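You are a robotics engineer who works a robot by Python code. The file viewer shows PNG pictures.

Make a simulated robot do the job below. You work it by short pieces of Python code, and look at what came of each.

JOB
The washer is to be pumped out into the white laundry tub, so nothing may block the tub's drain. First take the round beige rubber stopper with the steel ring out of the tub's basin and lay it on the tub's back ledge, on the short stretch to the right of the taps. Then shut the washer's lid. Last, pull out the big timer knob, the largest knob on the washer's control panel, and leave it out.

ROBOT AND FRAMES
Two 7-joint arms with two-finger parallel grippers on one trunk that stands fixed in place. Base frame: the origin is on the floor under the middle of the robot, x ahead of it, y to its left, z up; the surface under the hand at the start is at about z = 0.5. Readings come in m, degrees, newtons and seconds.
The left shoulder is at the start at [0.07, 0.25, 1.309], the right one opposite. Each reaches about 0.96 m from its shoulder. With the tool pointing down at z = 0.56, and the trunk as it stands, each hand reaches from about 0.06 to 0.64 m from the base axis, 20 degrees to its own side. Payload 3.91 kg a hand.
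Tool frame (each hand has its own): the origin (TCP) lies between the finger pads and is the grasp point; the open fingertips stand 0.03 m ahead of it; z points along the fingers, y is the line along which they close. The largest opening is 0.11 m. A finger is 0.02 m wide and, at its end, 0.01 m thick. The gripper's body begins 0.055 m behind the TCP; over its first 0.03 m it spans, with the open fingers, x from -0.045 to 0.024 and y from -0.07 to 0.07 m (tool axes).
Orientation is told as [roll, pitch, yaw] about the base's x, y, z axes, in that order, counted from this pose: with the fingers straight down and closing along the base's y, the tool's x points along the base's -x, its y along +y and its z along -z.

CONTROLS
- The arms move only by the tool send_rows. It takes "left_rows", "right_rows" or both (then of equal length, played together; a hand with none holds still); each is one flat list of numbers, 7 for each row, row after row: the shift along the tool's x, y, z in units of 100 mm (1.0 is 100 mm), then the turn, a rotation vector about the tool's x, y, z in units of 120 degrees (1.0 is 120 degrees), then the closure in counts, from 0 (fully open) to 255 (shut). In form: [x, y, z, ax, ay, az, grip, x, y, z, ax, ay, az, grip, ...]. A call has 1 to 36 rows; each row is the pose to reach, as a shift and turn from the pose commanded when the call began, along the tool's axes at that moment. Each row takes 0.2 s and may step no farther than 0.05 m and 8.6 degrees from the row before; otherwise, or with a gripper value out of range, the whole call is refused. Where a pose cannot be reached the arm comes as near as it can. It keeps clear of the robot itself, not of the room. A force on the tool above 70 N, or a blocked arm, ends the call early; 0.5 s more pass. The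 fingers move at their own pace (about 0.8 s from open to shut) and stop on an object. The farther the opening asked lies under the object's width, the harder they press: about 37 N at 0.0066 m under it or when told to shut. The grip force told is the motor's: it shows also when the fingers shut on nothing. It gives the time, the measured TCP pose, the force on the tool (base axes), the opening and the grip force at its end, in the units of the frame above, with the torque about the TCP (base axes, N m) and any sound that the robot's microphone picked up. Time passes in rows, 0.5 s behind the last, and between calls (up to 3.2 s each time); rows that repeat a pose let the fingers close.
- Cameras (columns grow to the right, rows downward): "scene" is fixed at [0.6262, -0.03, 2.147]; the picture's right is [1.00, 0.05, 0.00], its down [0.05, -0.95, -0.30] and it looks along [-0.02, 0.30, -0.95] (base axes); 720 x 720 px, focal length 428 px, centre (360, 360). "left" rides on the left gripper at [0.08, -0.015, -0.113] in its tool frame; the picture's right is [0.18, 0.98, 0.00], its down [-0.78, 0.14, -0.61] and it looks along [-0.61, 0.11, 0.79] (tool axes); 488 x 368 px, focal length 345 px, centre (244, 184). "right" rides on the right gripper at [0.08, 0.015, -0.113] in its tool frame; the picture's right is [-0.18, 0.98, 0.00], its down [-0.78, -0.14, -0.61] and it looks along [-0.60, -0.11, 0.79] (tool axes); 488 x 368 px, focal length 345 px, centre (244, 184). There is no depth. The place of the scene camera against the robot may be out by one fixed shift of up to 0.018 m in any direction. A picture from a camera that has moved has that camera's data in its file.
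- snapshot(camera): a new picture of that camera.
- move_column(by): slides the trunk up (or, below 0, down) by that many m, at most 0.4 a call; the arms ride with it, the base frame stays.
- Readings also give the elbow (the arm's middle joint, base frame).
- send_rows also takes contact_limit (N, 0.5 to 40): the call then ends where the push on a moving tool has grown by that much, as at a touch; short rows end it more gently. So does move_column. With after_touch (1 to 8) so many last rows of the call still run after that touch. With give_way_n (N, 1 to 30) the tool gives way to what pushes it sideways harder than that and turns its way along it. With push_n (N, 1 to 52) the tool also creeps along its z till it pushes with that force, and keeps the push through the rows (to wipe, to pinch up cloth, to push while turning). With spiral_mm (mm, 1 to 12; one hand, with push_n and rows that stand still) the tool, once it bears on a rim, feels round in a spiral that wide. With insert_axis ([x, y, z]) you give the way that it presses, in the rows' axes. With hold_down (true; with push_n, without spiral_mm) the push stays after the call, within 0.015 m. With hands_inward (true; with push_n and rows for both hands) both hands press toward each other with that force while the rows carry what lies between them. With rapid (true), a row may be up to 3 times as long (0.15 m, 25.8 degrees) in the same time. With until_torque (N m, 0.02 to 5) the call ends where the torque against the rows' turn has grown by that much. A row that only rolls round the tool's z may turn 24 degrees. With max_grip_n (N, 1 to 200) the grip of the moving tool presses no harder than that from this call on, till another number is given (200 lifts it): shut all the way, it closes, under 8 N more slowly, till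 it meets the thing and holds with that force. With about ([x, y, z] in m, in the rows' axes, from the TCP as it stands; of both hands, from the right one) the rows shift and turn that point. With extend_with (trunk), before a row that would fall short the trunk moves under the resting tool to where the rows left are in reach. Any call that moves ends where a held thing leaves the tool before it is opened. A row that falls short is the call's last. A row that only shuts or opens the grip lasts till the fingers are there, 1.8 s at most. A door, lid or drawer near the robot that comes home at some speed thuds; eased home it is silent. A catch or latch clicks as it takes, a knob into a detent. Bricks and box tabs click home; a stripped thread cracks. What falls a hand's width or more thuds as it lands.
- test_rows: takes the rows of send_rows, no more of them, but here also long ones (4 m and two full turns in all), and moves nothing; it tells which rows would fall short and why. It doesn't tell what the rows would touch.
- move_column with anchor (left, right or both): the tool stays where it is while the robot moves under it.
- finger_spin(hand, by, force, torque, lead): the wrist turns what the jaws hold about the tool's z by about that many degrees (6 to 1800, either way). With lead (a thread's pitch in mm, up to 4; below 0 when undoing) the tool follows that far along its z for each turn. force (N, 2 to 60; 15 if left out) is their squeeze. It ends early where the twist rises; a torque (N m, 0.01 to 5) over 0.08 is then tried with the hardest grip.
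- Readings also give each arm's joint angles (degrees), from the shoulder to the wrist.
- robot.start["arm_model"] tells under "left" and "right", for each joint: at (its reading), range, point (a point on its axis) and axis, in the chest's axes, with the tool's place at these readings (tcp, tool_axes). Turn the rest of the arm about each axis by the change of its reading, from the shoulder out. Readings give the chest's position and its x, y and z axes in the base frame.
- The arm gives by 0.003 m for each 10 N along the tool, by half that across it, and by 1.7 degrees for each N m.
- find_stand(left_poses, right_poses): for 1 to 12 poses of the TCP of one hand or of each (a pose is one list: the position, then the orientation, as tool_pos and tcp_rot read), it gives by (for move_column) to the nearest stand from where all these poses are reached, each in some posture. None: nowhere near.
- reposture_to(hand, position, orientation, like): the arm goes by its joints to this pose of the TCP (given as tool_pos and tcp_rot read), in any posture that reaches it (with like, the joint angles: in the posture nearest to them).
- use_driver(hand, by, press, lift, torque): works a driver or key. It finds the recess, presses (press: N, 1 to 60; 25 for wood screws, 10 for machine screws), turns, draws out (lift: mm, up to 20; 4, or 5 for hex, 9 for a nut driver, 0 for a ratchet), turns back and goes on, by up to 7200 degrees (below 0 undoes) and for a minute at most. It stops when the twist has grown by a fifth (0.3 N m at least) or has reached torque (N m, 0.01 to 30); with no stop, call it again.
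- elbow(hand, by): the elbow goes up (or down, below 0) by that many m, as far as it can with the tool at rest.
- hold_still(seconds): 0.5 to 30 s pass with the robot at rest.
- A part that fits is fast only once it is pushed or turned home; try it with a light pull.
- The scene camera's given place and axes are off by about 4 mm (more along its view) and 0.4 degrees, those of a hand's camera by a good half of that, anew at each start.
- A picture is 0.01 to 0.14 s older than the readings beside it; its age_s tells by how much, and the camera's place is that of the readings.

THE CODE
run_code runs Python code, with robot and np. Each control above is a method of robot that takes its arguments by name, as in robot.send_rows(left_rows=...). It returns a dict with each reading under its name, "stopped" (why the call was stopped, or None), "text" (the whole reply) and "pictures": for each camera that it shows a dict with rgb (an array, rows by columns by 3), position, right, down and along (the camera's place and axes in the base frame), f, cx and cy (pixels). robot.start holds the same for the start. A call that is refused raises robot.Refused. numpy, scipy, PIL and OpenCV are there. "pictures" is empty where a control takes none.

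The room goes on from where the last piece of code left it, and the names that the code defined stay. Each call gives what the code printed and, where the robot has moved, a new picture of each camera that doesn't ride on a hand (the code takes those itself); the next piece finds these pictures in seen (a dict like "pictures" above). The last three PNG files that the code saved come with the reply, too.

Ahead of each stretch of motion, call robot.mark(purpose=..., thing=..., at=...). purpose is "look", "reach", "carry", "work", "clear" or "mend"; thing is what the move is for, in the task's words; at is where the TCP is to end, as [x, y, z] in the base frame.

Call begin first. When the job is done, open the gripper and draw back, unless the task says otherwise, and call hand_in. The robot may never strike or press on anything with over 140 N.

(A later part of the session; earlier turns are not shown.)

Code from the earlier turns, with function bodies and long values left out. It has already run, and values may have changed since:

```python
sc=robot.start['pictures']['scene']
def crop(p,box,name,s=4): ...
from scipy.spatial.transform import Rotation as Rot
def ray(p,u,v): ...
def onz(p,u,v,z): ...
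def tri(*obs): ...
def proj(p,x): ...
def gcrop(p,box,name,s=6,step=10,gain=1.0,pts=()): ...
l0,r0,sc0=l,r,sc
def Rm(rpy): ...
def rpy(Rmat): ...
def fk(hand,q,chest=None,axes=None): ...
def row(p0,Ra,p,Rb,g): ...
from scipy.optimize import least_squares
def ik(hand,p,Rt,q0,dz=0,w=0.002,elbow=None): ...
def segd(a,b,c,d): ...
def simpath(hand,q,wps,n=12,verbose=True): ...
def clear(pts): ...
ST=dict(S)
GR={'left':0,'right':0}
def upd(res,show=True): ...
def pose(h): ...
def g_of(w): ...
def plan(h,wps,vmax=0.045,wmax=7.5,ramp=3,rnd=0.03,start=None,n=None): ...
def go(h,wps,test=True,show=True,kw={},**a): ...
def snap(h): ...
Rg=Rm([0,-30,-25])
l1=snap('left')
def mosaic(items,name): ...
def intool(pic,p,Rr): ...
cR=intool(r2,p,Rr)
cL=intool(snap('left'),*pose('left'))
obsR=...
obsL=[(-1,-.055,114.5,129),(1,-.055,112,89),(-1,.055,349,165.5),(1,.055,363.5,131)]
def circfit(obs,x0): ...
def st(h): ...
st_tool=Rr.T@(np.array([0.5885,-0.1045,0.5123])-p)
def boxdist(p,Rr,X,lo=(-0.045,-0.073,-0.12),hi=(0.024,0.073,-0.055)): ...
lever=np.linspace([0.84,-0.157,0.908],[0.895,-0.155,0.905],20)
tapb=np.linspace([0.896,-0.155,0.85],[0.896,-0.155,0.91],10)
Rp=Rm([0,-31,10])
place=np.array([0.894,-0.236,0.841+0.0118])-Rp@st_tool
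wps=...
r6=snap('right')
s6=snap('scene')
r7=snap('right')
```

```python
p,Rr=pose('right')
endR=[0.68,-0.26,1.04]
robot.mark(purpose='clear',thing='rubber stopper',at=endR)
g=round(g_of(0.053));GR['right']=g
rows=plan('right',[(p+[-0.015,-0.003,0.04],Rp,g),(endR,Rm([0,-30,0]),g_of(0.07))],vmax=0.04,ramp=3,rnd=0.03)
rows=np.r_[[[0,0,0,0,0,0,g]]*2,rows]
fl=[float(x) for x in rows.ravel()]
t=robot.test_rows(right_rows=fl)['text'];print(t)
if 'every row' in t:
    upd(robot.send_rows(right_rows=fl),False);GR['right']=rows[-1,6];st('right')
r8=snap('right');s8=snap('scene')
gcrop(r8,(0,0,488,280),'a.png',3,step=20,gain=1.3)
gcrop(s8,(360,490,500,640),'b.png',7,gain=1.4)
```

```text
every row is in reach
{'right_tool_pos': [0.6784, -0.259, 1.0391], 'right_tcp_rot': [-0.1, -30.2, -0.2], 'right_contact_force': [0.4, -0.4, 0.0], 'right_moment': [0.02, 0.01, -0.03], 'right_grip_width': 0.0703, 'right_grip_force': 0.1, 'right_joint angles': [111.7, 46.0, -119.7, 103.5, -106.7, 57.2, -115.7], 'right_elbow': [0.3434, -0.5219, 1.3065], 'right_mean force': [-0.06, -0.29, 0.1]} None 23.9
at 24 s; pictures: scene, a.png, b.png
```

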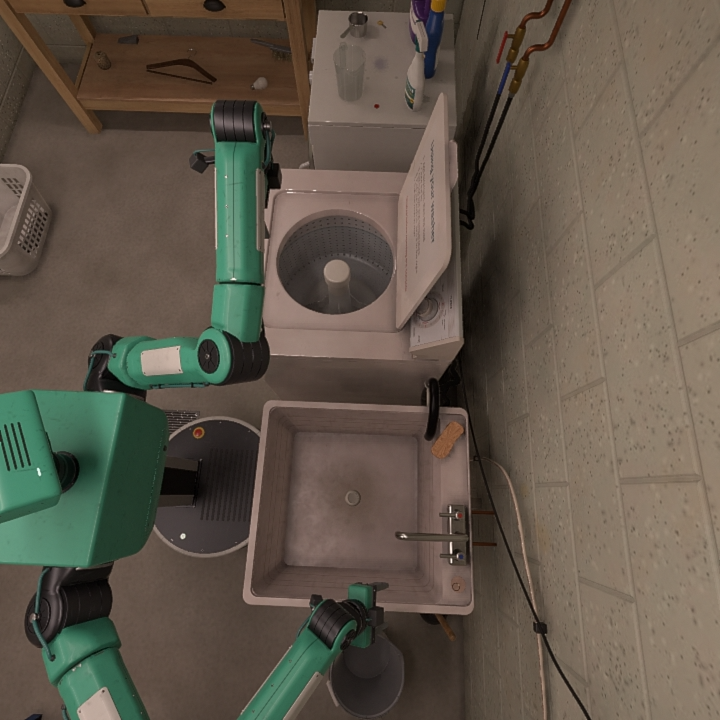

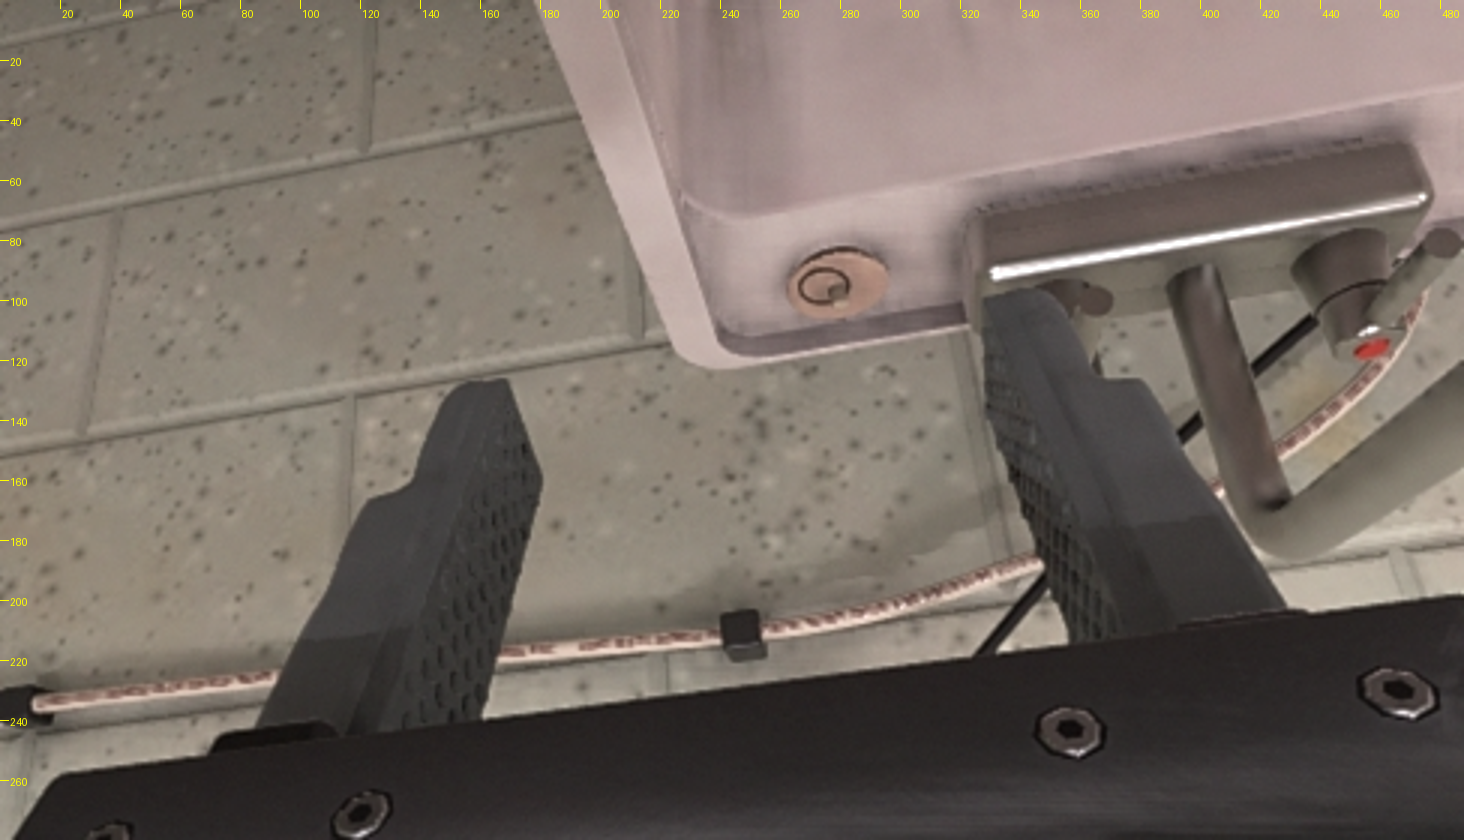

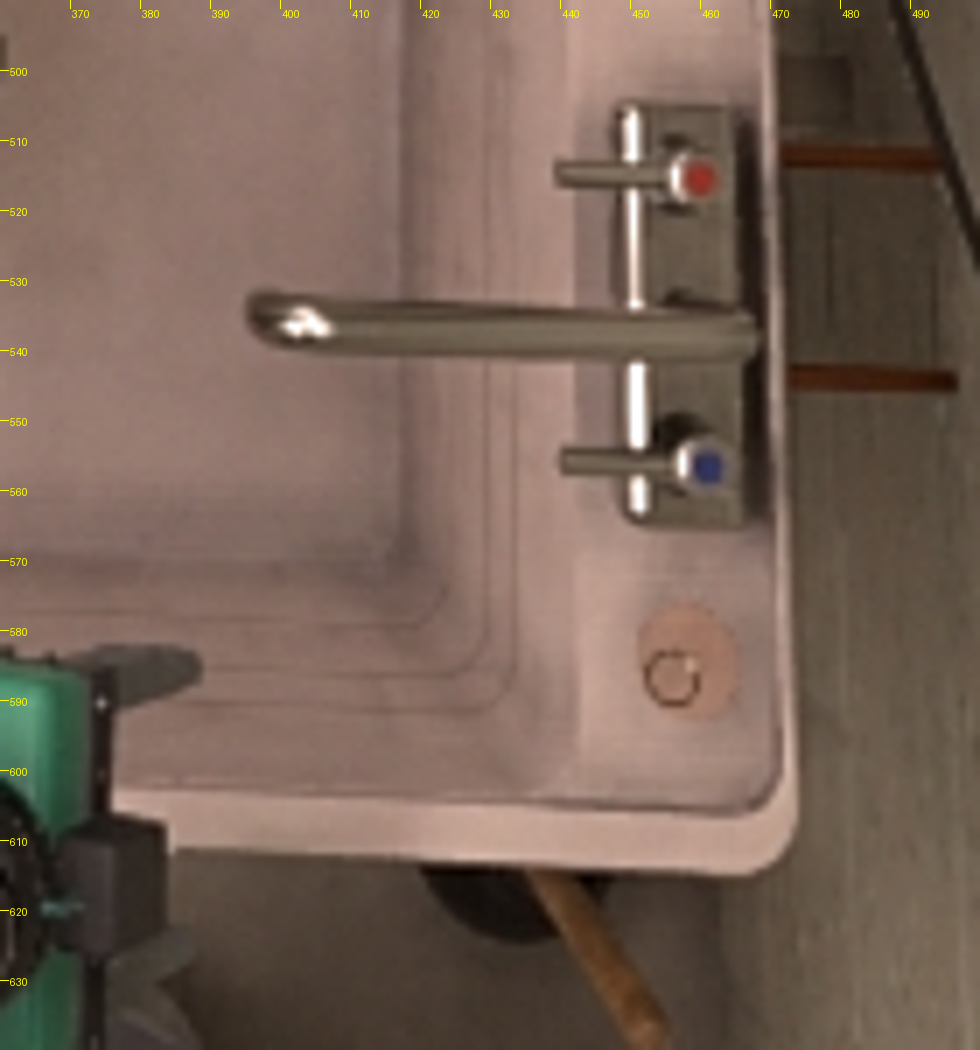

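```python
# average several scene frames to cut the grain
fr=[snap('scene') for _ in range(4)]
sA=dict(fr[0]);sA['rgb']=np.mean([f['rgb'].astype(float) for f in fr],0)
gcrop(sA,(385,235,470,365),'a.png',10,gain=1.5)
gcrop(sA,(385,85,470,215),'b.png',10,gain=1.5)
gcrop(sc0,(240,160,410,370),'c.png',6,gain=1.5)
```

```text
at 24 s; pictures: a.png, b.png, c.png
```

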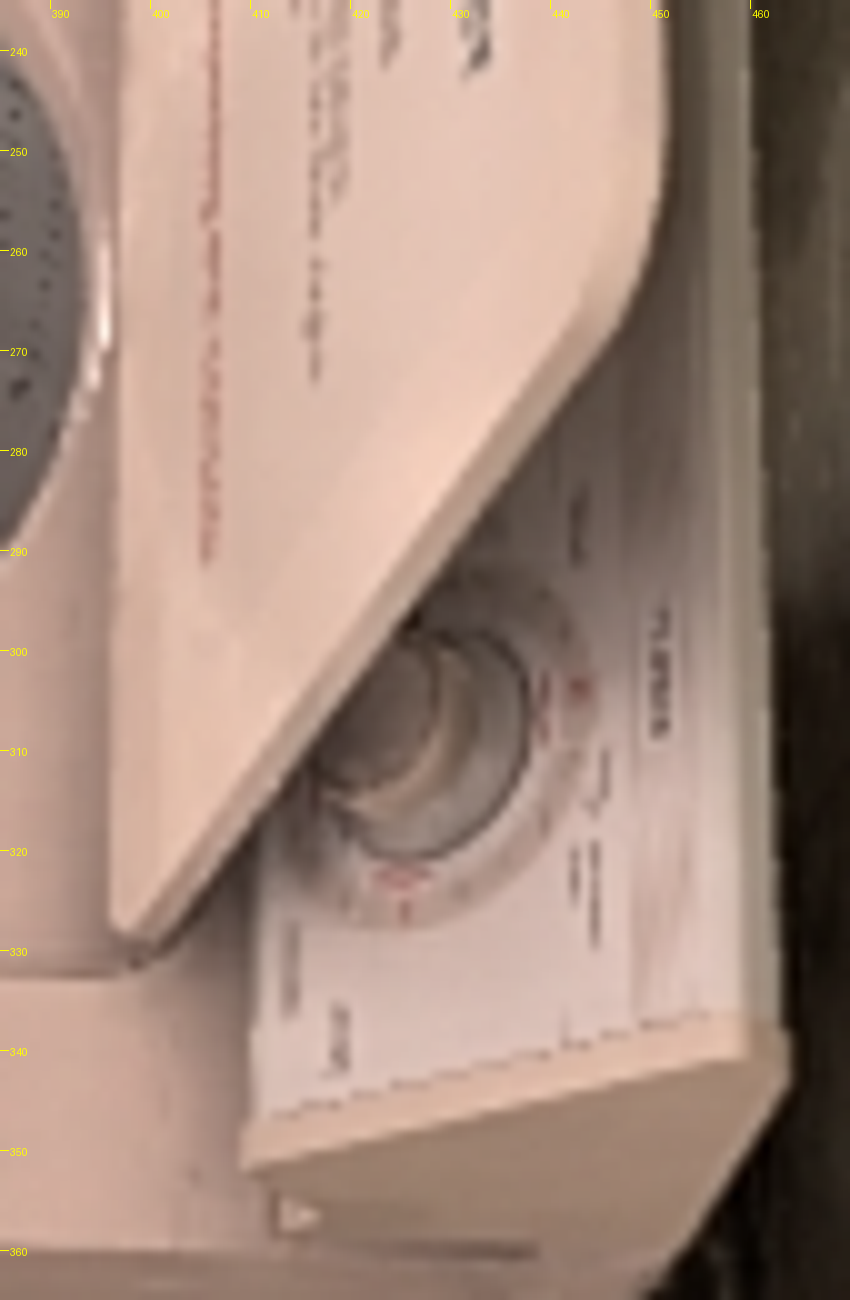

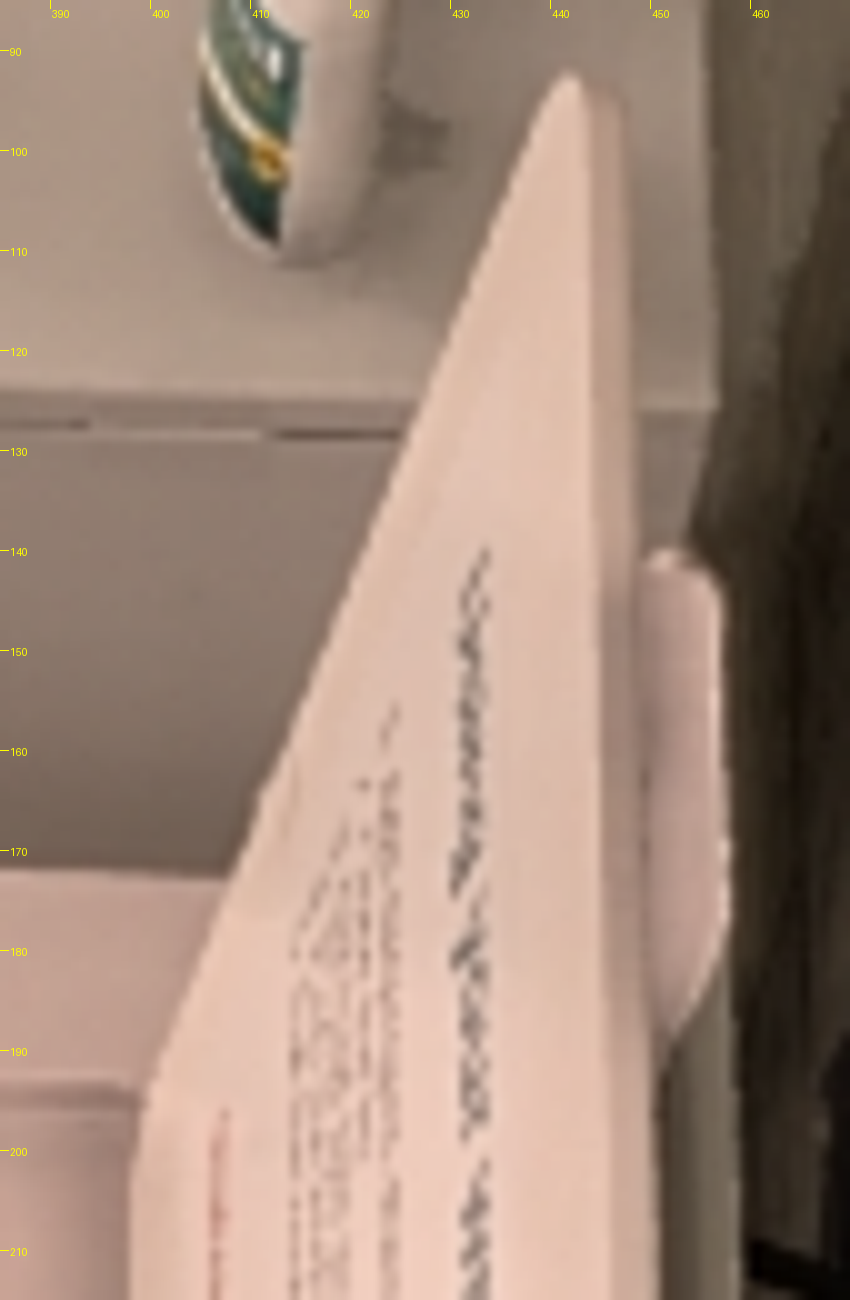

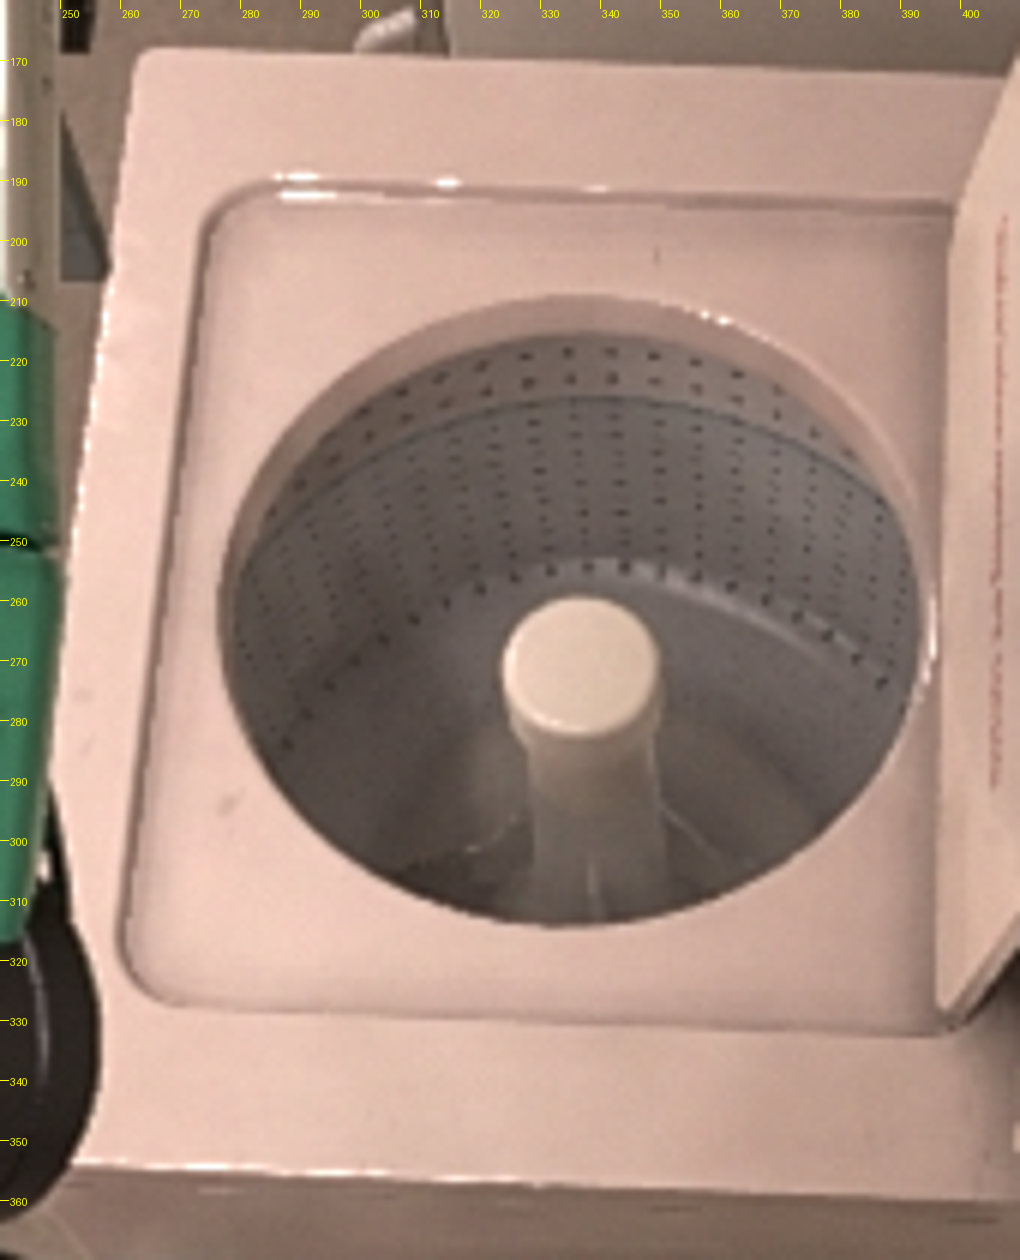

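```python
def adj(p,x):
    C=np.array([p['right'],p['down'],p['along']]).T
    Cn=C@Rot.from_rotvec(np.radians(x[3:6])).as_matrix()
    q=dict(p);q.update(position=np.array(p['position'])+C@x[:3],right=Cn[:,0],down=Cn[:,1],along=Cn[:,2]);return q
pR,RR=pose('right')
known=[('s',sc,[0.5900,-0.1098,0.512],350.5,522),('s',sc,[0.897,-0.2400,0.853],458.2,584.5),('s',sc,pR+RR@[0,0.039,0.028],388.5,585),
       ('r',r0,[0.5900,-0.1098,0.512],194,4),('r',r8,[0.897,-0.24,0.853],279,94.5)]
known+=[('r',cR,[sx*0.0096,y,0.027],u,v) for sx,y,u,v in obsR]+[('l',cL,[sx*0.0096,y,0.027],u,v) for sx,y,u,v in obsL]
tracks=dict(
 red=[('s',sc,460,515.5),('r',r0,227.2,159.5),('r',r8,457,116)],
 blue=[('s',sc,461.2,556.8),('r',r0,189.2,165.3),('r',r6,437,204)],
 agit=[('s',sc,336.7,270.8),('l',l0,312.7,36),('l',l1,320.5,50)],
 redtxt=[('s',sc,405.5,291.3),('l',l0,221,157),('l',l1,218.7,186.5)],
 tick=[('s',sc,425.4,326),('r',r0,461.7,104),('l',l0,171,169.5),('l',l1,163,199)],
 right=[('s',sc,416.3,273),('l',l0,218.7,194.5)],
 load=[('s',sc,423.7,241.8),('l',l0,249,227.5)],
 speck=[('s',sc,349.5,202.5),('l',l0,412,82.5),('l',l1,433,103)],
 pcorner=[('s',sc,409.2,351.7),('r',r0,422.5,82),('l',l0,144,139),('l',l1,131.7,166)],
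 ptop=[('s',sc,459.8,340.7),('l',l0,132.5,213)],
 brush=[('s',sc,447.5,440),('r',r0,305,128)],
)
def bundle():
    names=list(tracks);X0=np.concatenate([tri(*[o[1:] for o in tracks[n]])[0] for n in names])
    idx={'s':0,'r':6,'l':12}
    def f(x):
        e=list(x[:18]/np.array([.012,.012,.012,.4,.4,.4]+[.0025,.0025,.004,.25,.25,.25]*2))
        for c,p,X,u,v in known: e+=list((proj(adj(p,x[idx[c]:idx[c]+6]),X)-[u,v])/(0.7 if c=='s' else 3))
        for i,n in enumerate(names):
            for c,p,u,v in tracks[n]: e+=list((proj(adj(p,x[idx[c]:idx[c]+6]),x[18+3*i:21+3*i])-[u,v])/(0.5 if c=='s' else 1))
        return e
    s=least_squares(f,np.r_[np.zeros(18),X0],loss='soft_l1')
    print(s.x[:18].reshape(3,6),'rms',np.sqrt(np.mean(s.fun**2)))
    for i,n in enumerate(names):print(n,s.x[18+3*i:21+3*i])
    return {c:s.x[i:i+6] for c,i in idx.items()},{n:s.x[18+3*i:21+3*i] for i,n in enumerate(names)}
CAL,PT=bundle()
scA=adj(sA,CAL['s'])
zt=PT['speck'][2]+0.008
for n,uv in dict(recFR=(259.3,316),recR1=(275,327.7),recR2=(395,332.5),recFL=(273,201),recL1=(290,190),recL2=(395,193),topFL=(262.5,168),topR=(260,354),topR2=(400,360),topF=(250,270)).items(): print(n,onz(scA,*uv,zt))
```

```text
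[[-0.0032 -0.009   0.0037 -0.0293  0.1097  0.52  ]
 [-0.0019  0.0046  0.0012  0.0613 -0.3959  0.0012]
 [ 0.002   0.0012  0.0073  0.0115 -0.0014  0.3527]] rms 0.6187506997154589
red [ 0.8947 -0.0608  0.9161]
blue [ 0.8933 -0.1616  0.9178]
agit [0.5113 0.7129 0.8372]
redtxt [0.7313 0.553  1.0188]
tick [0.7908 0.4509 1.0058]
right [0.7497 0.5569 1.1186]
load [0.7616 0.6144 1.1813]
speck [0.5466 0.9262 0.9208]
pcorner [0.7482 0.3842 0.9684]
ptop [0.8716 0.3845 1.0722]
brush [0.8771 0.1499 0.8506]
recFR [0.2893 0.4955 0.9288]
recR1 [0.3416 0.4587 0.9288]
recR2 [0.7087 0.4577 0.9288]
recFL [0.2884 0.9181 0.9288]
recL1 [0.3419 0.965  0.9288]
recL2 [0.7006 0.9669 0.9288]
topFL [0.238  1.0529 0.9288]
topR [0.3052 0.3724 0.9288]
topR2 [0.725  0.3704 0.9288]
topF [0.2417 0.6534 0.9288]
at 24 s; pictures: none, as the robot has not moved
```

```python
def onpl(p,u,v,P0,n):
    o,d=ray(p,u,v);return o+d*((np.array(P0)-o)@n)/(d@n)
a=np.radians(10.3);nl=np.array([np.cos(a),0,-np.sin(a)]);ul=np.array([np.sin(a),0,np.cos(a)])
P0=PT['right']
for n,uv in dict(topL=(443.8,105),topM=(445,165),topR=(447,245),side1=(440,269),side2=(400,326),bot1=(396,320),bot2=(398,205),sideL=(437,99),sideL2=(401,190)).items(): print(n,onpl(scA,*uv,P0,nl))
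for th in(0.008,0.012,0.016): print(th,onpl(scA,451.8,245,P0+nl*th,nl),onpl(scA,448.2,110,P0+nl*th,nl),onpl(scA,444,272,P0+nl*th,nl))
for z in(1.33,1.35,1.37,1.39): print(z,[onz(scA,*uv,z) for uv in[(451,140),(457,144),(458,177),(451,191)]])
```

```text
topL [0.7895 0.8977 1.3378]
topM [0.7893 0.719  1.3362]
topR [0.7893 0.5054 1.3367]
side1 [0.7814 0.4714 1.2929]
side2 [0.721  0.4666 0.9607]
bot1 [0.7123 0.5059 0.9127]
bot2 [0.7126 0.93   0.9143]
sideL [0.7815 0.9676 1.2934]
sideL2 [0.7192 0.9621 0.9506]
0.008 [0.7985 0.5021 1.3424] [0.7987 0.876  1.3434] [0.7898 0.4631 1.2947]
0.012 [0.8007 0.5087 1.3322] [0.8009 0.8873 1.3333] [0.792  0.4692 1.284 ]
0.016 [0.8029 0.5153 1.3221] [0.8031 0.8987 1.3231] [0.7941 0.4753 1.2732]
1.33 [array([0.8063, 0.7987, 1.33  ]), array([0.8203, 0.7873, 1.33  ]), array([0.8199, 0.6917, 1.33  ]), array([0.8028, 0.6521, 1.33  ])]
1.35 [array([0.8018, 0.7786, 1.35  ]), array([0.8155, 0.7675, 1.35  ]), array([0.8151, 0.6743, 1.35  ]), array([0.7984, 0.6356, 1.35  ])]
1.37 [array([0.7973, 0.7585, 1.37  ]), array([0.8106, 0.7477, 1.37  ]), array([0.8103, 0.6568, 1.37  ]), array([0.794 , 0.6191, 1.37  ])]
1.39 [array([0.7928, 0.7385, 1.39  ]), array([0.8058, 0.7279, 1.39  ]), array([0.8054, 0.6394, 1.39  ]), array([0.7896, 0.6027, 1.39  ])]
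at 24 s; pictures: none, as the robot has not moved
```

```python
def RL(phi,beta=0):
    f=np.radians(phi);z=np.array([np.cos(f),0,-np.sin(f)]);x=np.array([0,1.,0]);y=np.cross(z,x)
    return np.c_[x,y,z]@Rot.from_rotvec([0,np.radians(beta),0]).as_matrix()
print(RL(55,20),rpy(RL(55,20)))
H=np.array([0.722,0,0.925])
def arc(th,r,y): t=np.radians(th);return H+[-r*np.cos(t),y,r*np.sin(t)]
pL,RLs=pose('left')
for dz,phi,beta in[(-0.1,50,30),(-0.1,55,35),(0,55,20),(0.05,55,20),(0.05,60,25)]:
    print('--',dz,phi,beta)
    wp=[(pL+[0,0,dz+0.1],RLs),([0.73,0.66,1.42],RL(phi,beta)),([0.79,0.68,1.345],RL(phi,beta))]+[(arc(t,0.42,0.69),RL(45+(phi-45)*t/100,beta*t/100)) for t in(80,60,40,20,4)]+[([0.2,0.69,1.02],RL(45)),([0.6,0.55,1.13],RL(50)),([0.76,0.5,1.035],RL(50))]
    q=np.array(ST['left_joint angles'])
    for (pa,Ra_),(pb,Rb) in zip(wp[:-1],wp[1:]):
        q=simpath('left',q,[(pa,Ra_,dz),(pb,Rb,dz)],n=4,verbose=False)
        q,e,pts=ik('left',np.array(pb),Rb,q,dz);print(np.round(pb,3),q.round(0),round(e,4),pts[3])
```

```text
[[-0.1962  0.8192  0.539 ]
 [ 0.9397  0.      0.342 ]
 [ 0.2802  0.5736 -0.7698]] [ 36.6915  16.2701 -78.208 ]
-- -0.1 50 30
[0.73 0.66 1.42] [118.   3.  82.  47.  84.  66.  45.] 0.0 [0.4202 0.2933 1.3983]
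[0.79  0.68  1.345] [111.  10.  84.  34.  85.  60.  53.] 0.0 [0.4333 0.3402 1.3512]
[0.649 0.69  1.339] [119.  -0.  90.  72.  93.  64.  20.] 0.0 [0.4197 0.267  1.4035]
[0.512 0.69  1.289] [126.  -1.  92.  96.  98.  71.  -6.] 0.0 [0.3961 0.2613 1.4411]
[0.4   0.69  1.195] [128.   7.  94. 112. 102.  78. -30.] 0.0 [0.3826 0.317  1.4499]
[0.327 0.69  1.069] [124.  22. 102. 117. 106.  83. -50.] 0.0 [0.3729 0.4174 1.4099]
[0.303 0.69  0.954] [117.  35. 114. 112. 110.  83. -61.] 0.0 [0.3574 0.4936 1.3438]
[0.2  0.69 1.02] [121.  40.  97. 116.  99.  97. -66.] 0.0 [0.3248 0.5201 1.3575]
[0.6  0.55 1.13] [120.  -9. 112. 103. 106.  70.  -9.] 0.0 [0.4196 0.2058 1.3996]
[0.76  0.5   1.035] [106.  -9. 119.  79. 111.  55.   7.] 0.0 [0.4554 0.2044 1.3092]
-- -0.1 55 35
[0.73 0.66 1.42] [117.   4.  80.  44.  78.  66.  48.] 0.0 [0.4236 0.2945 1.3916]
[0.79  0.68  1.345] [110.  11.  81.  29.  78.  62.  59.] 0.0 [0.4332 0.348  1.3462]
[0.649 0.69  1.339] [118.  -1.  89.  71.  88.  62.  23.] 0.0 [0.4231 0.2602 1.3978]
[0.512 0.69  1.289] [126.  -2.  92.  96.  95.  67.  -4.] 0.0 [0.3966 0.2517 1.4407]
[0.4   0.69  1.195] [129.   6.  95. 112. 101.  74. -29.] 0.0 [0.3799 0.3087 1.4555]
[0.327 0.69  1.069] [126.  22. 102. 117. 106.  80. -51.] 0.0 [0.3676 0.415  1.4196]
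[0.303 0.69  0.954] [119.  36. 114. 112. 109.  81. -62.] 0.0 [0.3496 0.4971 1.3532]
[0.2  0.69 1.02] [123.  40.  97. 116.  98.  95. -66.] 0.0 [0.3173 0.5213 1.3678]
[0.6  0.55 1.13] [121.  -8. 114. 103. 105.  68.  -9.] 0.0 [0.4151 0.2099 1.4085]
[0.76  0.5   1.035] [107.  -8. 121.  79. 110.  54.   7.] 0.0 [0.4539 0.2083 1.316 ]
-- 0 55 20
[0.73 0.66 1.42] [114.   4.  88.  54.  89.  69.  35.] 0.0 [0.4337 0.2941 1.4708]
[0.79  0.68  1.345] [107.  11.  90.  38.  90.  63.  44.] 0.0 [0.4428 0.3465 1.419 ]
[0.649 0.69  1.339] [114.   2.  94.  75.  98.  67.  12.] 0.0 [0.4358 0.2822 1.469 ]
[0.512 0.69  1.289] [118.   2.  96.  99. 104.  74. -13.] 0.0 [0.4225 0.2863 1.4955]
[0.4   0.69  1.195] [117.  12. 101. 112. 110.  82. -36.] 0.0 [0.416  0.3525 1.4824]
[0.327 0.69  1.069] [109.  27. 112. 113. 117.  87. -55.] 0.0 [0.4008 0.4479 1.4167]
[0.303 0.69  0.954] [ 98.  38. 127. 105. 121.  86. -64.] 0.0 [0.3748 0.5074 1.3403]
[0.2  0.69 1.02] [100.  44. 114. 112. 112. 100. -69.] 0.0 [0.3426 0.54   1.3496]
[0.6  0.55 1.13] [113.  -5. 120. 104. 116.  65. -19.] 0.0 [0.4414 0.2296 1.458 ]
[0.76  0.5   1.035] [100.  -5. 126.  76. 118.  49.  -1.] 0.0 [0.4664 0.2278 1.3642]
-- 0.05 55 20
[0.73 0.66 1.42] [110.   2.  89.  60.  93.  66.  31.] 0.0 [0.4451 0.2803 1.4964]
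[0.79  0.68  1.345] [103.   9.  91.  44.  94.  60.  40.] 0.0 [0.4526 0.3325 1.4441]
[0.649 0.69  1.339] [110.   1.  96.  79. 104.  66.   9.] 0.0 [0.4473 0.2788 1.4906]
[0.512 0.69  1.289] [113.   3.  98. 101. 111.  75. -16.] 0.0 [0.439  0.2906 1.5095]
[0.4   0.69  1.195] [110.  14. 104. 112. 117.  84. -39.] 0.0 [0.4339 0.3616 1.4833]
[0.327 0.69  1.069] [ 99.  28. 117. 111. 124.  89. -55.] 0.0 [0.4133 0.4503 1.4065]
[0.303 0.69  0.954] [ 87.  36. 133. 101. 128.  89. -62.] 0.0 [0.3825 0.4981 1.3266]
[0.2  0.69 1.02] [ 87.  43. 123. 108. 120. 103. -67.] 0.0 [0.35   0.5349 1.3344]
[0.6  0.55 1.13] [108.  -4. 122. 103. 122.  65. -22.] 0.0 [0.4543 0.2366 1.4717]
[0.76  0.5   1.035] [ 95.  -4. 128.  72. 122.  47.  -4.] 0.0 [0.4701 0.2367 1.3801]
-- 0.05 60 25
[0.73 0.66 1.42] [109.   1.  88.  57.  87.  65.  35.] 0.0 [0.448  0.2756 1.489 ]
[0.79  0.68  1.345] [102.   9.  89.  40.  87.  60.  46.] 0.0 [0.454 0.332 1.438]
[0.649 0.69  1.339] [109.  -0.  95.  78.  99.  63.  12.] 0.0 [0.4491 0.2691 1.4871]
[0.512 0.69  1.289] [113.   2.  99. 101. 108.  70. -15.] 0.0 [0.4391 0.2796 1.5118]
[0.4   0.69  1.195] [111.  12. 104. 113. 117.  80. -39.] 0.0 [0.4336 0.3539 1.4907]
[0.327 0.69  1.069] [101.  28. 117. 111. 124.  87. -56.] 0.0 [0.4123 0.4497 1.4154]
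[0.303 0.69  0.954] [ 88.  37. 133. 101. 127.  87. -63.] 0.0 [0.3795 0.5026 1.3341]
[0.2  0.69 1.02] [ 89.  44. 123. 108. 119. 102. -68.] 0.0 [0.3467 0.5387 1.3427]
[0.6  0.55 1.13] [109.  -4. 123. 103. 121.  64. -23.] 0.0 [0.4522 0.2414 1.479 ]
[0.76  0.5   1.035] [ 96.  -3. 129.  72. 121.  46.  -4.] 0.0 [0.4699 0.2407 1.385 ]
at 24 s; pictures: none, as the robot has not moved
```

```python
R1=RL(52,28)
pre=[([0.74,0.655,1.395],R1,g_of(0.085))]
full=pre+[([0.788,0.69,1.335],R1,None)]+[(arc(t,0.43,0.69),RL(45+7*t/100,28*t/100),None) for t in(80,60,40,20,4)]
rows=plan('left',full,ramp=0,rnd=0)
t=robot.test_rows(left_rows=[float(x) for x in rows.ravel()])['text'];print(len(rows),t)
if 'every row' in t:
    robot.mark(purpose='reach',thing="washer's lid",at=[0.787,0.69,1.335])
    go('left',pre,show=False);st('left')
    l2=snap('left');s9=snap('scene')
    gcrop(adj(l2,CAL['l']),(0,0,488,280),'a.png',3,step=20,gain=1.2,pts=[[0.789,y,1.337] for y in(0.55,0.6,0.65,0.7,0.75)]+[[0.814,y,1.357] for y in(0.67,0.7,0.75)])
    gcrop(s9,(370,110,490,260),'b.png',7,gain=1.4)
```

```text
30 every row is in reach
rows 16
{'left_tool_pos': [0.7387, 0.6543, 1.3942], 'left_tcp_rot': [41.2, 21.7, -71.8], 'left_contact_force': [-0.2, -0.8, 0.3], 'left_moment': [0.01, -0.02, 0.01], 'left_grip_width': 0.0848, 'left_grip_force': 0.0, 'left_joint angles': [121.3, 2.7, 93.4, 48.8, 73.8, 62.1, 44.2], 'left_elbow': [0.4102, 0.288, 1.416], 'left_mean force': [-0.17, 0.03, -0.54]} None 28.3
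at 28 s; pictures: scene, a.png, b.png
```

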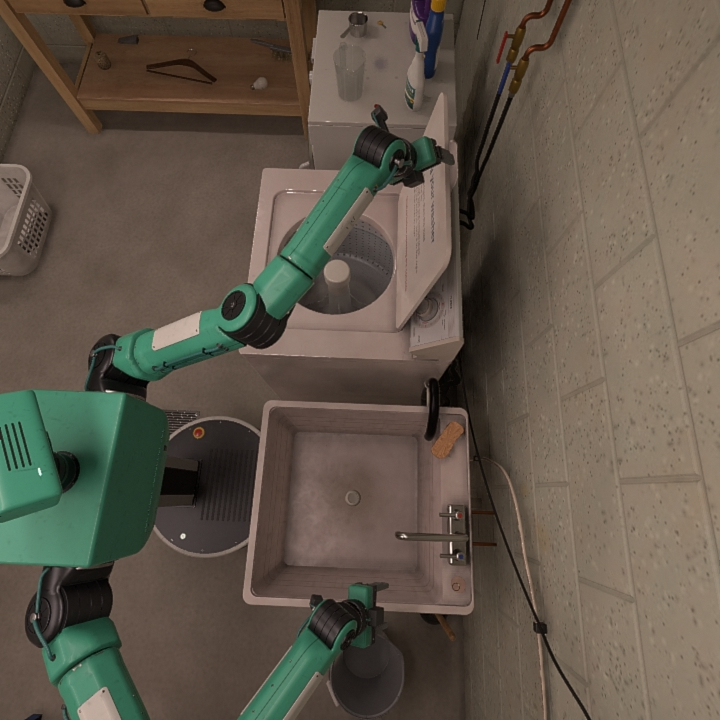

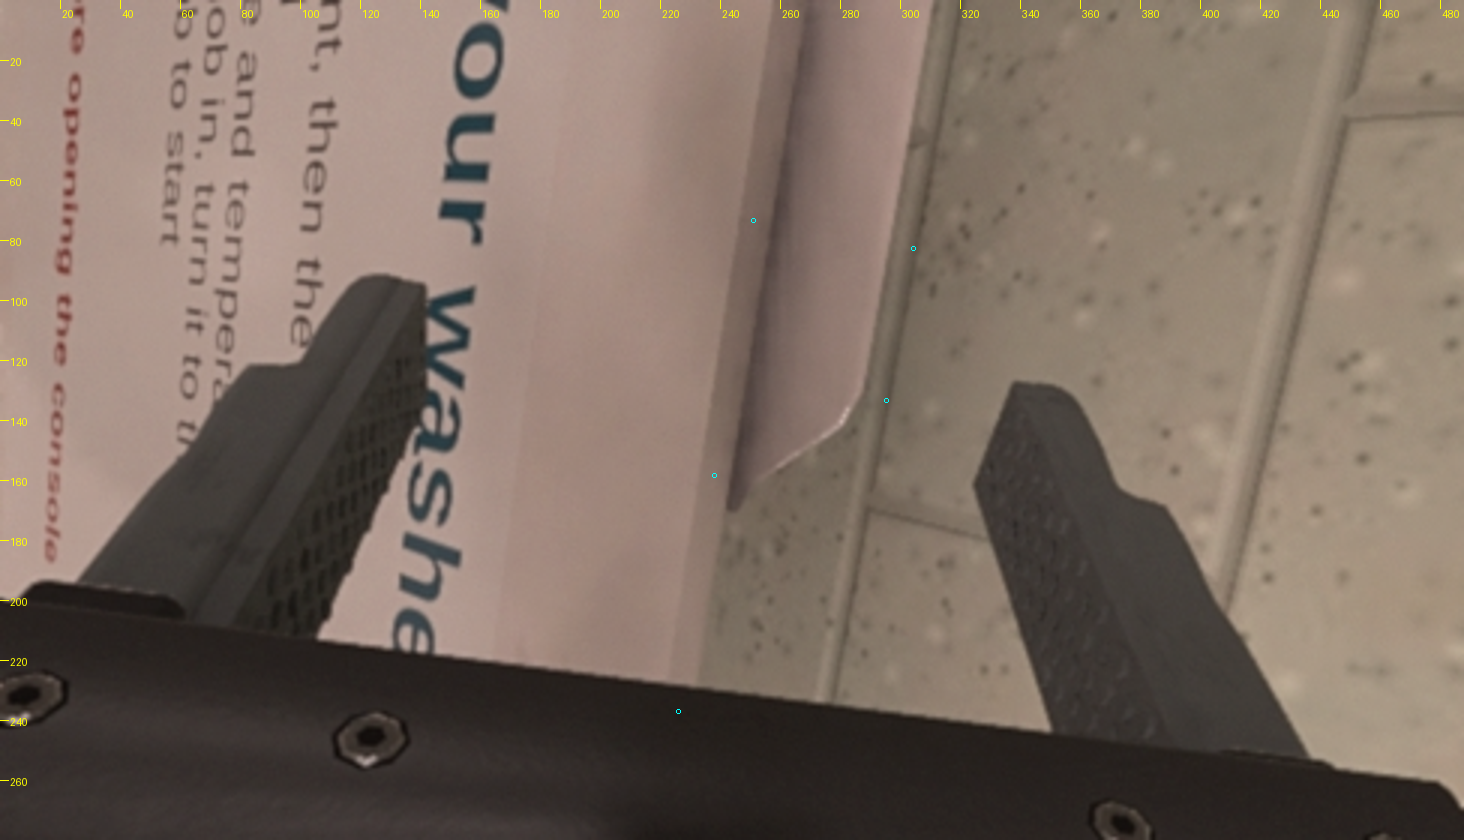

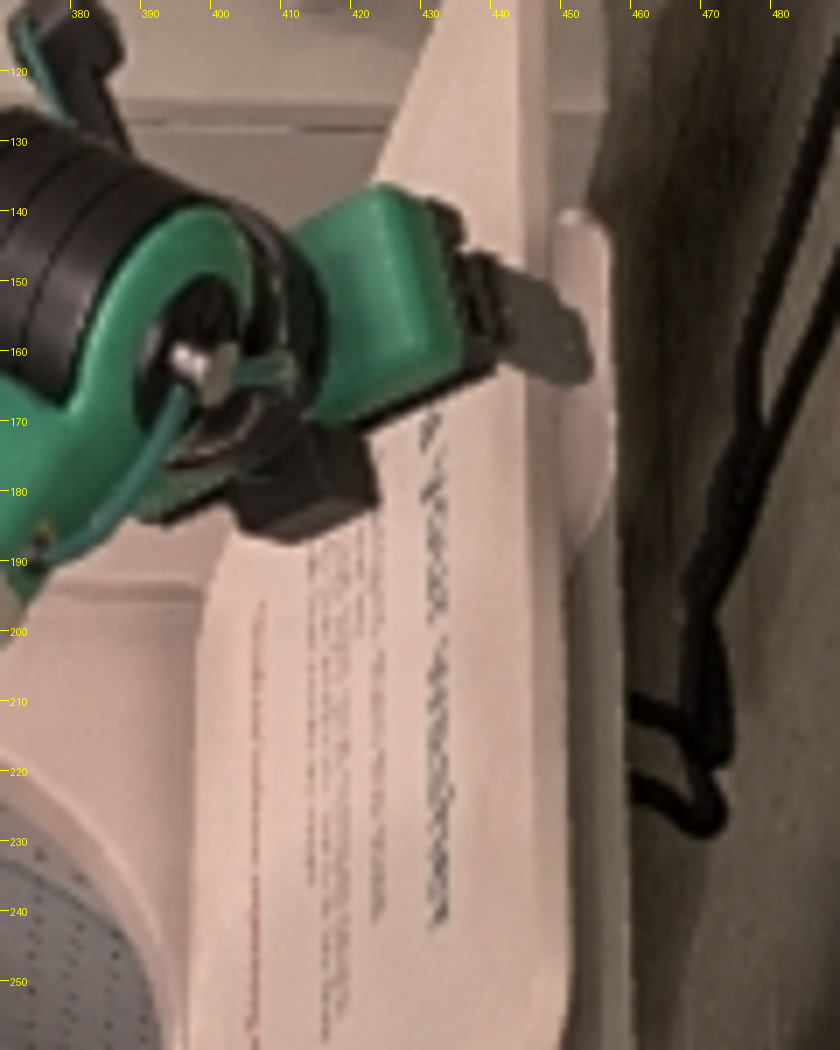

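```python
tracks['redtxt'].append(('l',l2,17,187.5))
tracks['start']=[('l',l0,283,195),('l',l1,288,232),('l',l2,56,81.5),('s',sc,414.2,236.5)]
tracks['your']=[('s',sc,432.3,199),('l',l2,155,80.5)]
tracks['tabbase']=[('s',sc,450.7,192),('l',l2,245,170)]
tracks['tabtip']=[('s',sc,457.7,178.5),('l',l2,283,139.5)]
pL,RLc=pose('left')
known.append(('s',sc,pL+RLc@[-0.008,0.048,0.026],454,164))
CAL,PT=bundle()
scA=adj(sA,CAL['s']);l2a=adj(l2,CAL['l'])
def xzcross(*obs):
    A=[];b=[]
    for p,u,v in obs:
        o,d=ray(p,u,v);n=np.array([d[2],-d[0]]);n/=np.linalg.norm(n);A.append(n);b.append(n@o[[0,2]])
    return np.linalg.lstsq(np.array(A),np.array(b),rcond=None)[0]
print('under top corner',xzcross((scA,445,165),(l2a,244,80)))
print('outer top corner',xzcross((scA,449.3,165),(l2a,255.5,80)))
print('tab tip',xzcross((scA,457.6,165),(l2a,296,80)))
```

```text
[[-0.0077 -0.0091  0.0074 -0.0853  0.3678  0.5476]
 [-0.0017  0.0045  0.0013  0.048  -0.4768  0.0168]
 [ 0.0025  0.0016  0.0056  0.0679 -0.0199  0.127 ]] rms 0.6490461191229004
red [ 0.8947 -0.0613  0.9162]
blue [ 0.8932 -0.1618  0.9178]
agit [0.5125 0.7148 0.8281]
redtxt [0.7344 0.5538 1.0138]
tick [0.7918 0.4504 1.0044]
right [0.7506 0.5566 1.1164]
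load [0.7623 0.6144 1.1786]
speck [0.5485 0.933  0.9088]
pcorner [0.7491 0.3834 0.9675]
ptop [0.872  0.3837 1.0715]
brush [0.8781 0.1492 0.8492]
start [0.748  0.6831 1.0966]
your [0.7754 0.6923 1.2477]
tabbase [0.7999 0.6427 1.3341]
tabtip [0.8127 0.6658 1.3502]
under top corner [0.7899 1.3308]
outer top corner [0.8001 1.3299]
tab tip [0.8144 1.3502]
at 28 s; pictures: none, as the robot has not moved
```

```python
for zt in(0.914,0.92): print([onz(scA,*uv,zt) for uv in[(259.3,316),(273,201),(250,270)]])
H=np.array([0.7165,0,0.909])
def er(t):t=np.radians(t);return np.array([-np.cos(t),0,np.sin(t)])
def eo(t):t=np.radians(t);return np.array([np.sin(t),0,np.cos(t)])
def lidpt(th,r,o,y=0):return H+r*er(th)+o*eo(th)+[0,y,0]
go('left',[([0.7867,0.695,1.3245],R1,None)],vmax=0.025,ramp=2,show=False);st('left')
l3=snap('left');s10=snap('scene')
gcrop(adj(l3,CAL['l']),(0,0,488,280),'a.png',3,step=20,gain=1.2,pts=[lidpt(100,0.4285,0,y) for y in(0.65,0.67,0.7,0.72)]+[lidpt(100,0.4513,0.02,y) for y in(0.67,0.7,0.72)])
gcrop(s10,(370,110,490,260),'b.png',7,gain=1.4)
```

```text
[array([0.2882, 0.5002, 0.914 ]), array([0.2882, 0.9258, 0.914 ]), array([0.2406, 0.6592, 0.914 ])]
[array([0.2898, 0.4976, 0.92  ]), array([0.2899, 0.9212, 0.92  ]), array([0.2425, 0.6559, 0.92  ])]
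rows 6
{'left_tool_pos': [0.7872, 0.6949, 1.3241], 'left_tcp_rot': [41.6, 21.6, -72.2], 'left_contact_force': [-0.8, -0.3, 0.4], 'left_moment': [-0.02, 0.02, -0.01], 'left_grip_width': 0.0848, 'left_grip_force': 0.0, 'left_joint angles': [113.9, 12.1, 94.6, 34.2, 75.3, 58.1, 50.5], 'left_elbow': [0.4252, 0.3532, 1.3637], 'left_mean force': [-0.17, 0.03, -0.54]} None 30.4
at 30 s; pictures: scene, a.png, b.png
```

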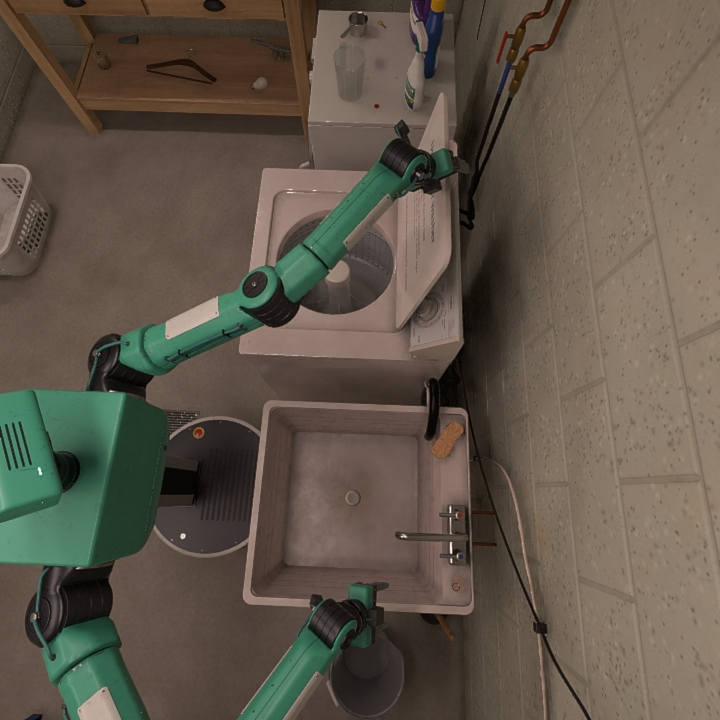

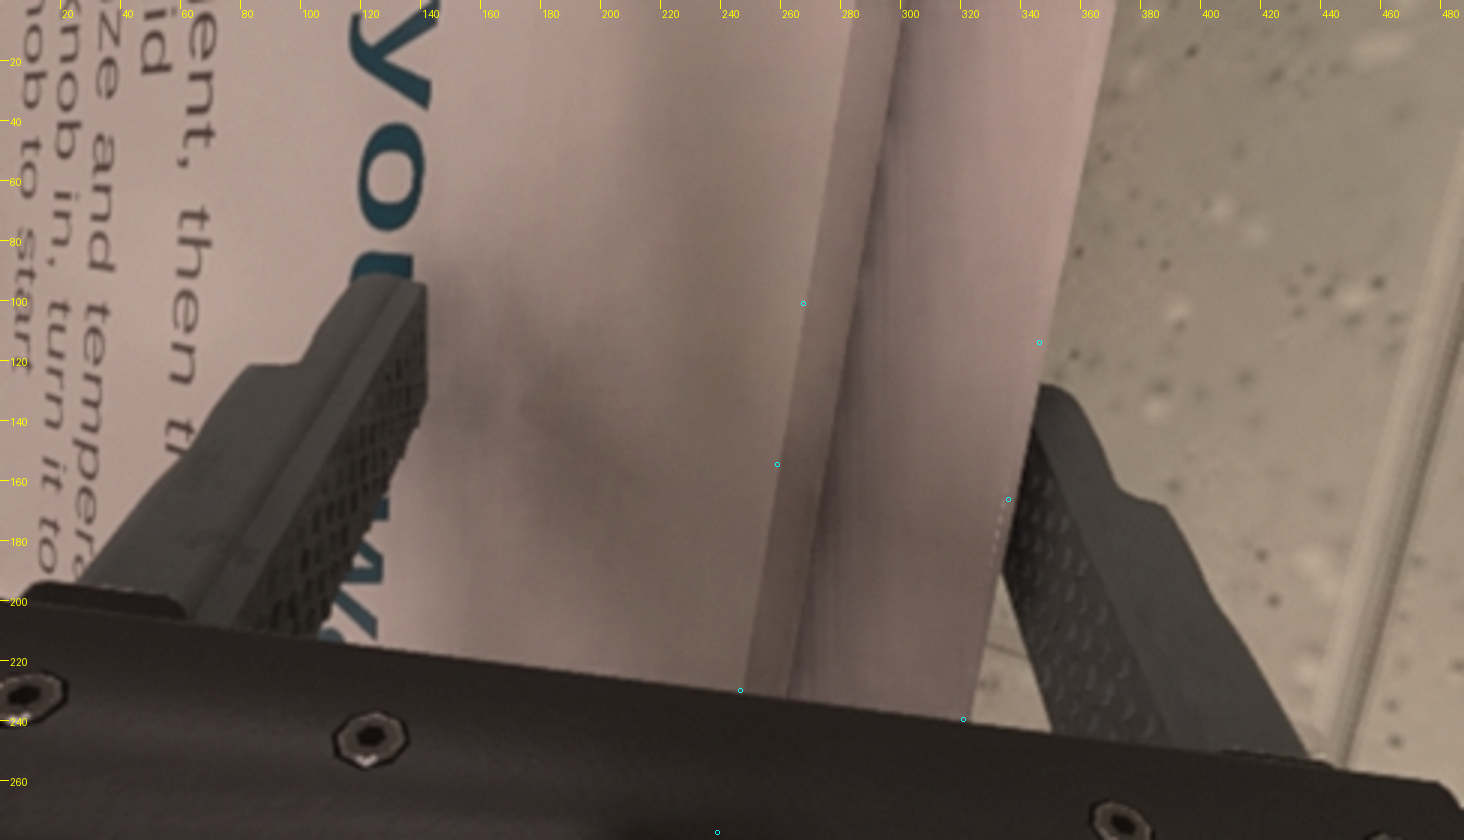

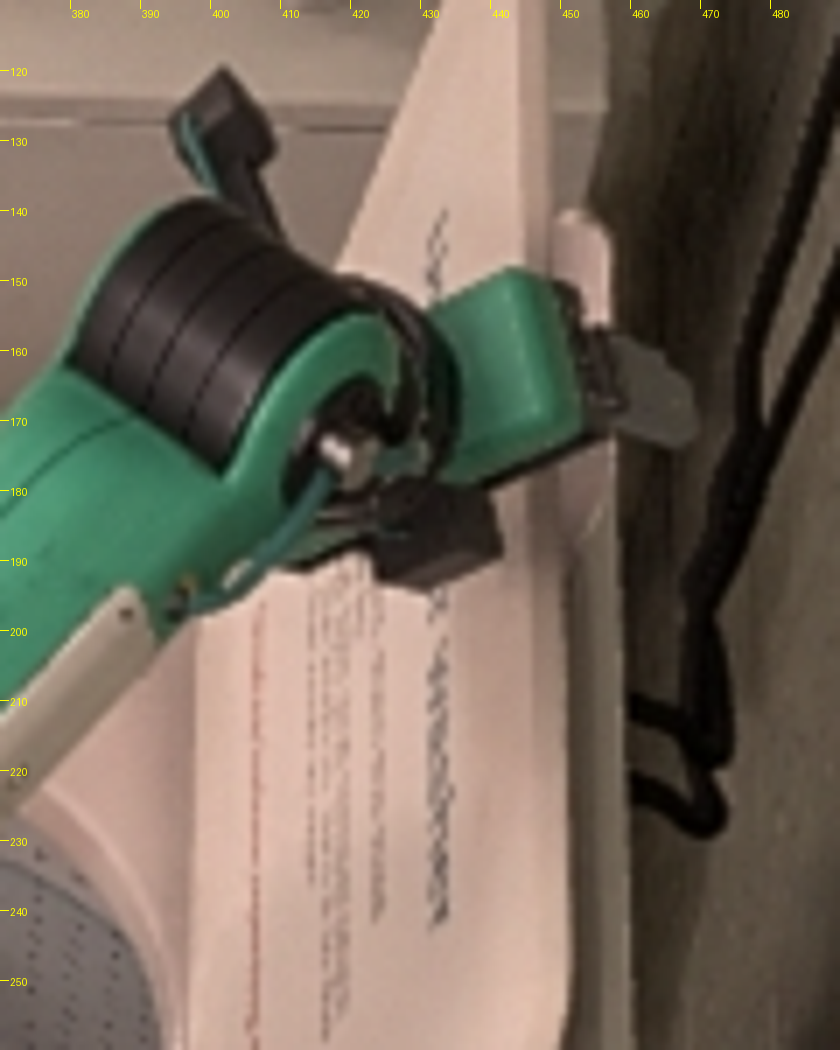

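```python
Tl=(0.4513,0.020);Al=(0.4285,0.0)
def far_wp(th,phi,beta,a,g,y=0.70):
    b=er(phi);yy=eo(phi);F=lidpt(th,*Tl,y)-a*b
    return (F+0.027*np.cos(np.radians(beta))*b-g/2*yy,RL(phi,beta),g_of(g))
def N_wp(N,phi,beta,g):
    return (N+0.027*np.cos(np.radians(beta))*er(phi)+g/2*eo(phi),RL(phi,beta),g_of(g))
def near_wp(th,phi,beta,c,g,y=0.70):
    N=lidpt(th,*Al,y)-c*er(max(th,phi))
    return N_wp(N,phi,beta,g)
def report(th,wp):
    p,Rr,gc=wp;g=0.11*(1-gc/255)
    N=[p+Rr@[sx*0.01,-g/2,0.027]-H for sx in(-1,1)]
    print(th,p,'near tip (r,o)',[(round(n@er(th),3),round(n@eo(th),3)) for n in N],'far gap',round(g/2-(lidpt(th,*Tl,p[1])-p)@Rr[:,1],3))
tab=[(98.5,far_wp(98.5,53,27.5,0.026,0.079,0.695)),(96,far_wp(96,54.5,27,0.025,0.071,0.695)),(92,far_wp(92,57,25.5,0.024,0.059,0.695)),(88,far_wp(88,59,24,0.024,0.050,0.695)),
     (82,near_wp(82,60,22,0.023,0.046,0.695)),(76,near_wp(76,60,20,0.024,0.042,0.695)),(70,near_wp(70,59,18,0.025,0.042,0.695))]
for th,w in tab:report(th,w)
robot.mark(purpose='work',thing="washer's lid",at=[0.26,0.695,0.96])
go('left',[w for _,w in tab],vmax=0.016,ramp=3,rnd=0.01,show=False);st('left')
def look(th):
    l=adj(snap('left'),CAL['l']);s=adj(snap('scene'),CAL['s'])
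    gcrop(l,(0,0,488,280),'a.png',3,step=20,gain=1.2,pts=[lidpt(th,*Al,y) for y in(0.65,0.67,0.7,0.72)]+[lidpt(th,*Tl,y) for y in(0.67,0.7,0.72)])
    gcrop(s,(210,70,480,370),'b.png',4,step=20,gain=1.4,pts=[lidpt(th,0.4285,0.01,y) for y in(0.5,0.55,0.6,0.8,0.85,0.93)])
    return l,s
l4,s11=look(70)
```

```text
98.5 [0.7727 0.695  1.327 ] near tip (r,o) [(np.float64(0.373), np.float64(-0.014)), (np.float64(0.38), np.float64(-0.02))] far gap 0.0
96 [0.7552 0.695  1.3344] near tip (r,o) [(np.float64(0.382), np.float64(-0.014)), (np.float64(0.389), np.float64(-0.02))] far gap 0.0
92 [0.7273 0.695  1.3436] near tip (r,o) [(np.float64(0.394), np.float64(-0.012)), (np.float64(0.401), np.float64(-0.017))] far gap -0.0
88 [0.699  0.695  1.3484] near tip (r,o) [(np.float64(0.403), np.float64(-0.01)), (np.float64(0.41), np.float64(-0.014))] far gap 0.0
82 [0.6675 0.695  1.3437] near tip (r,o) [(np.float64(0.402), np.float64(0.001)), (np.float64(0.409), np.float64(-0.001))] far gap 0.01
76 [0.6241 0.695  1.334 ] near tip (r,o) [(np.float64(0.401), np.float64(0.001)), (np.float64(0.408), np.float64(-0.001))] far gap 0.01
70 [0.5833 0.695  1.321 ] near tip (r,o) [(np.float64(0.4), np.float64(0.001)), (np.float64(0.407), np.float64(-0.001))] far gap 0.013
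rows 17
{'left_tool_pos': [0.5823, 0.6955, 1.3205], 'left_tcp_rot': [32.4, 15.6, -80.4], 'left_contact_force': [-2.5, 0.2, -1.9], 'left_moment': [0.01, 0.12, 0.03], 'left_grip_width': 0.043, 'left_grip_force': 2.0, 'left_joint angles': [129.7, 1.4, 98.9, 77.6, 75.4, 65.2, 13.4], 'left_elbow': [0.3786, 0.278, 1.462], 'left_mean force': [-0.17, 0.03, -0.54]} None 34.2
at 34 s; pictures: scene, a.png, b.png
```

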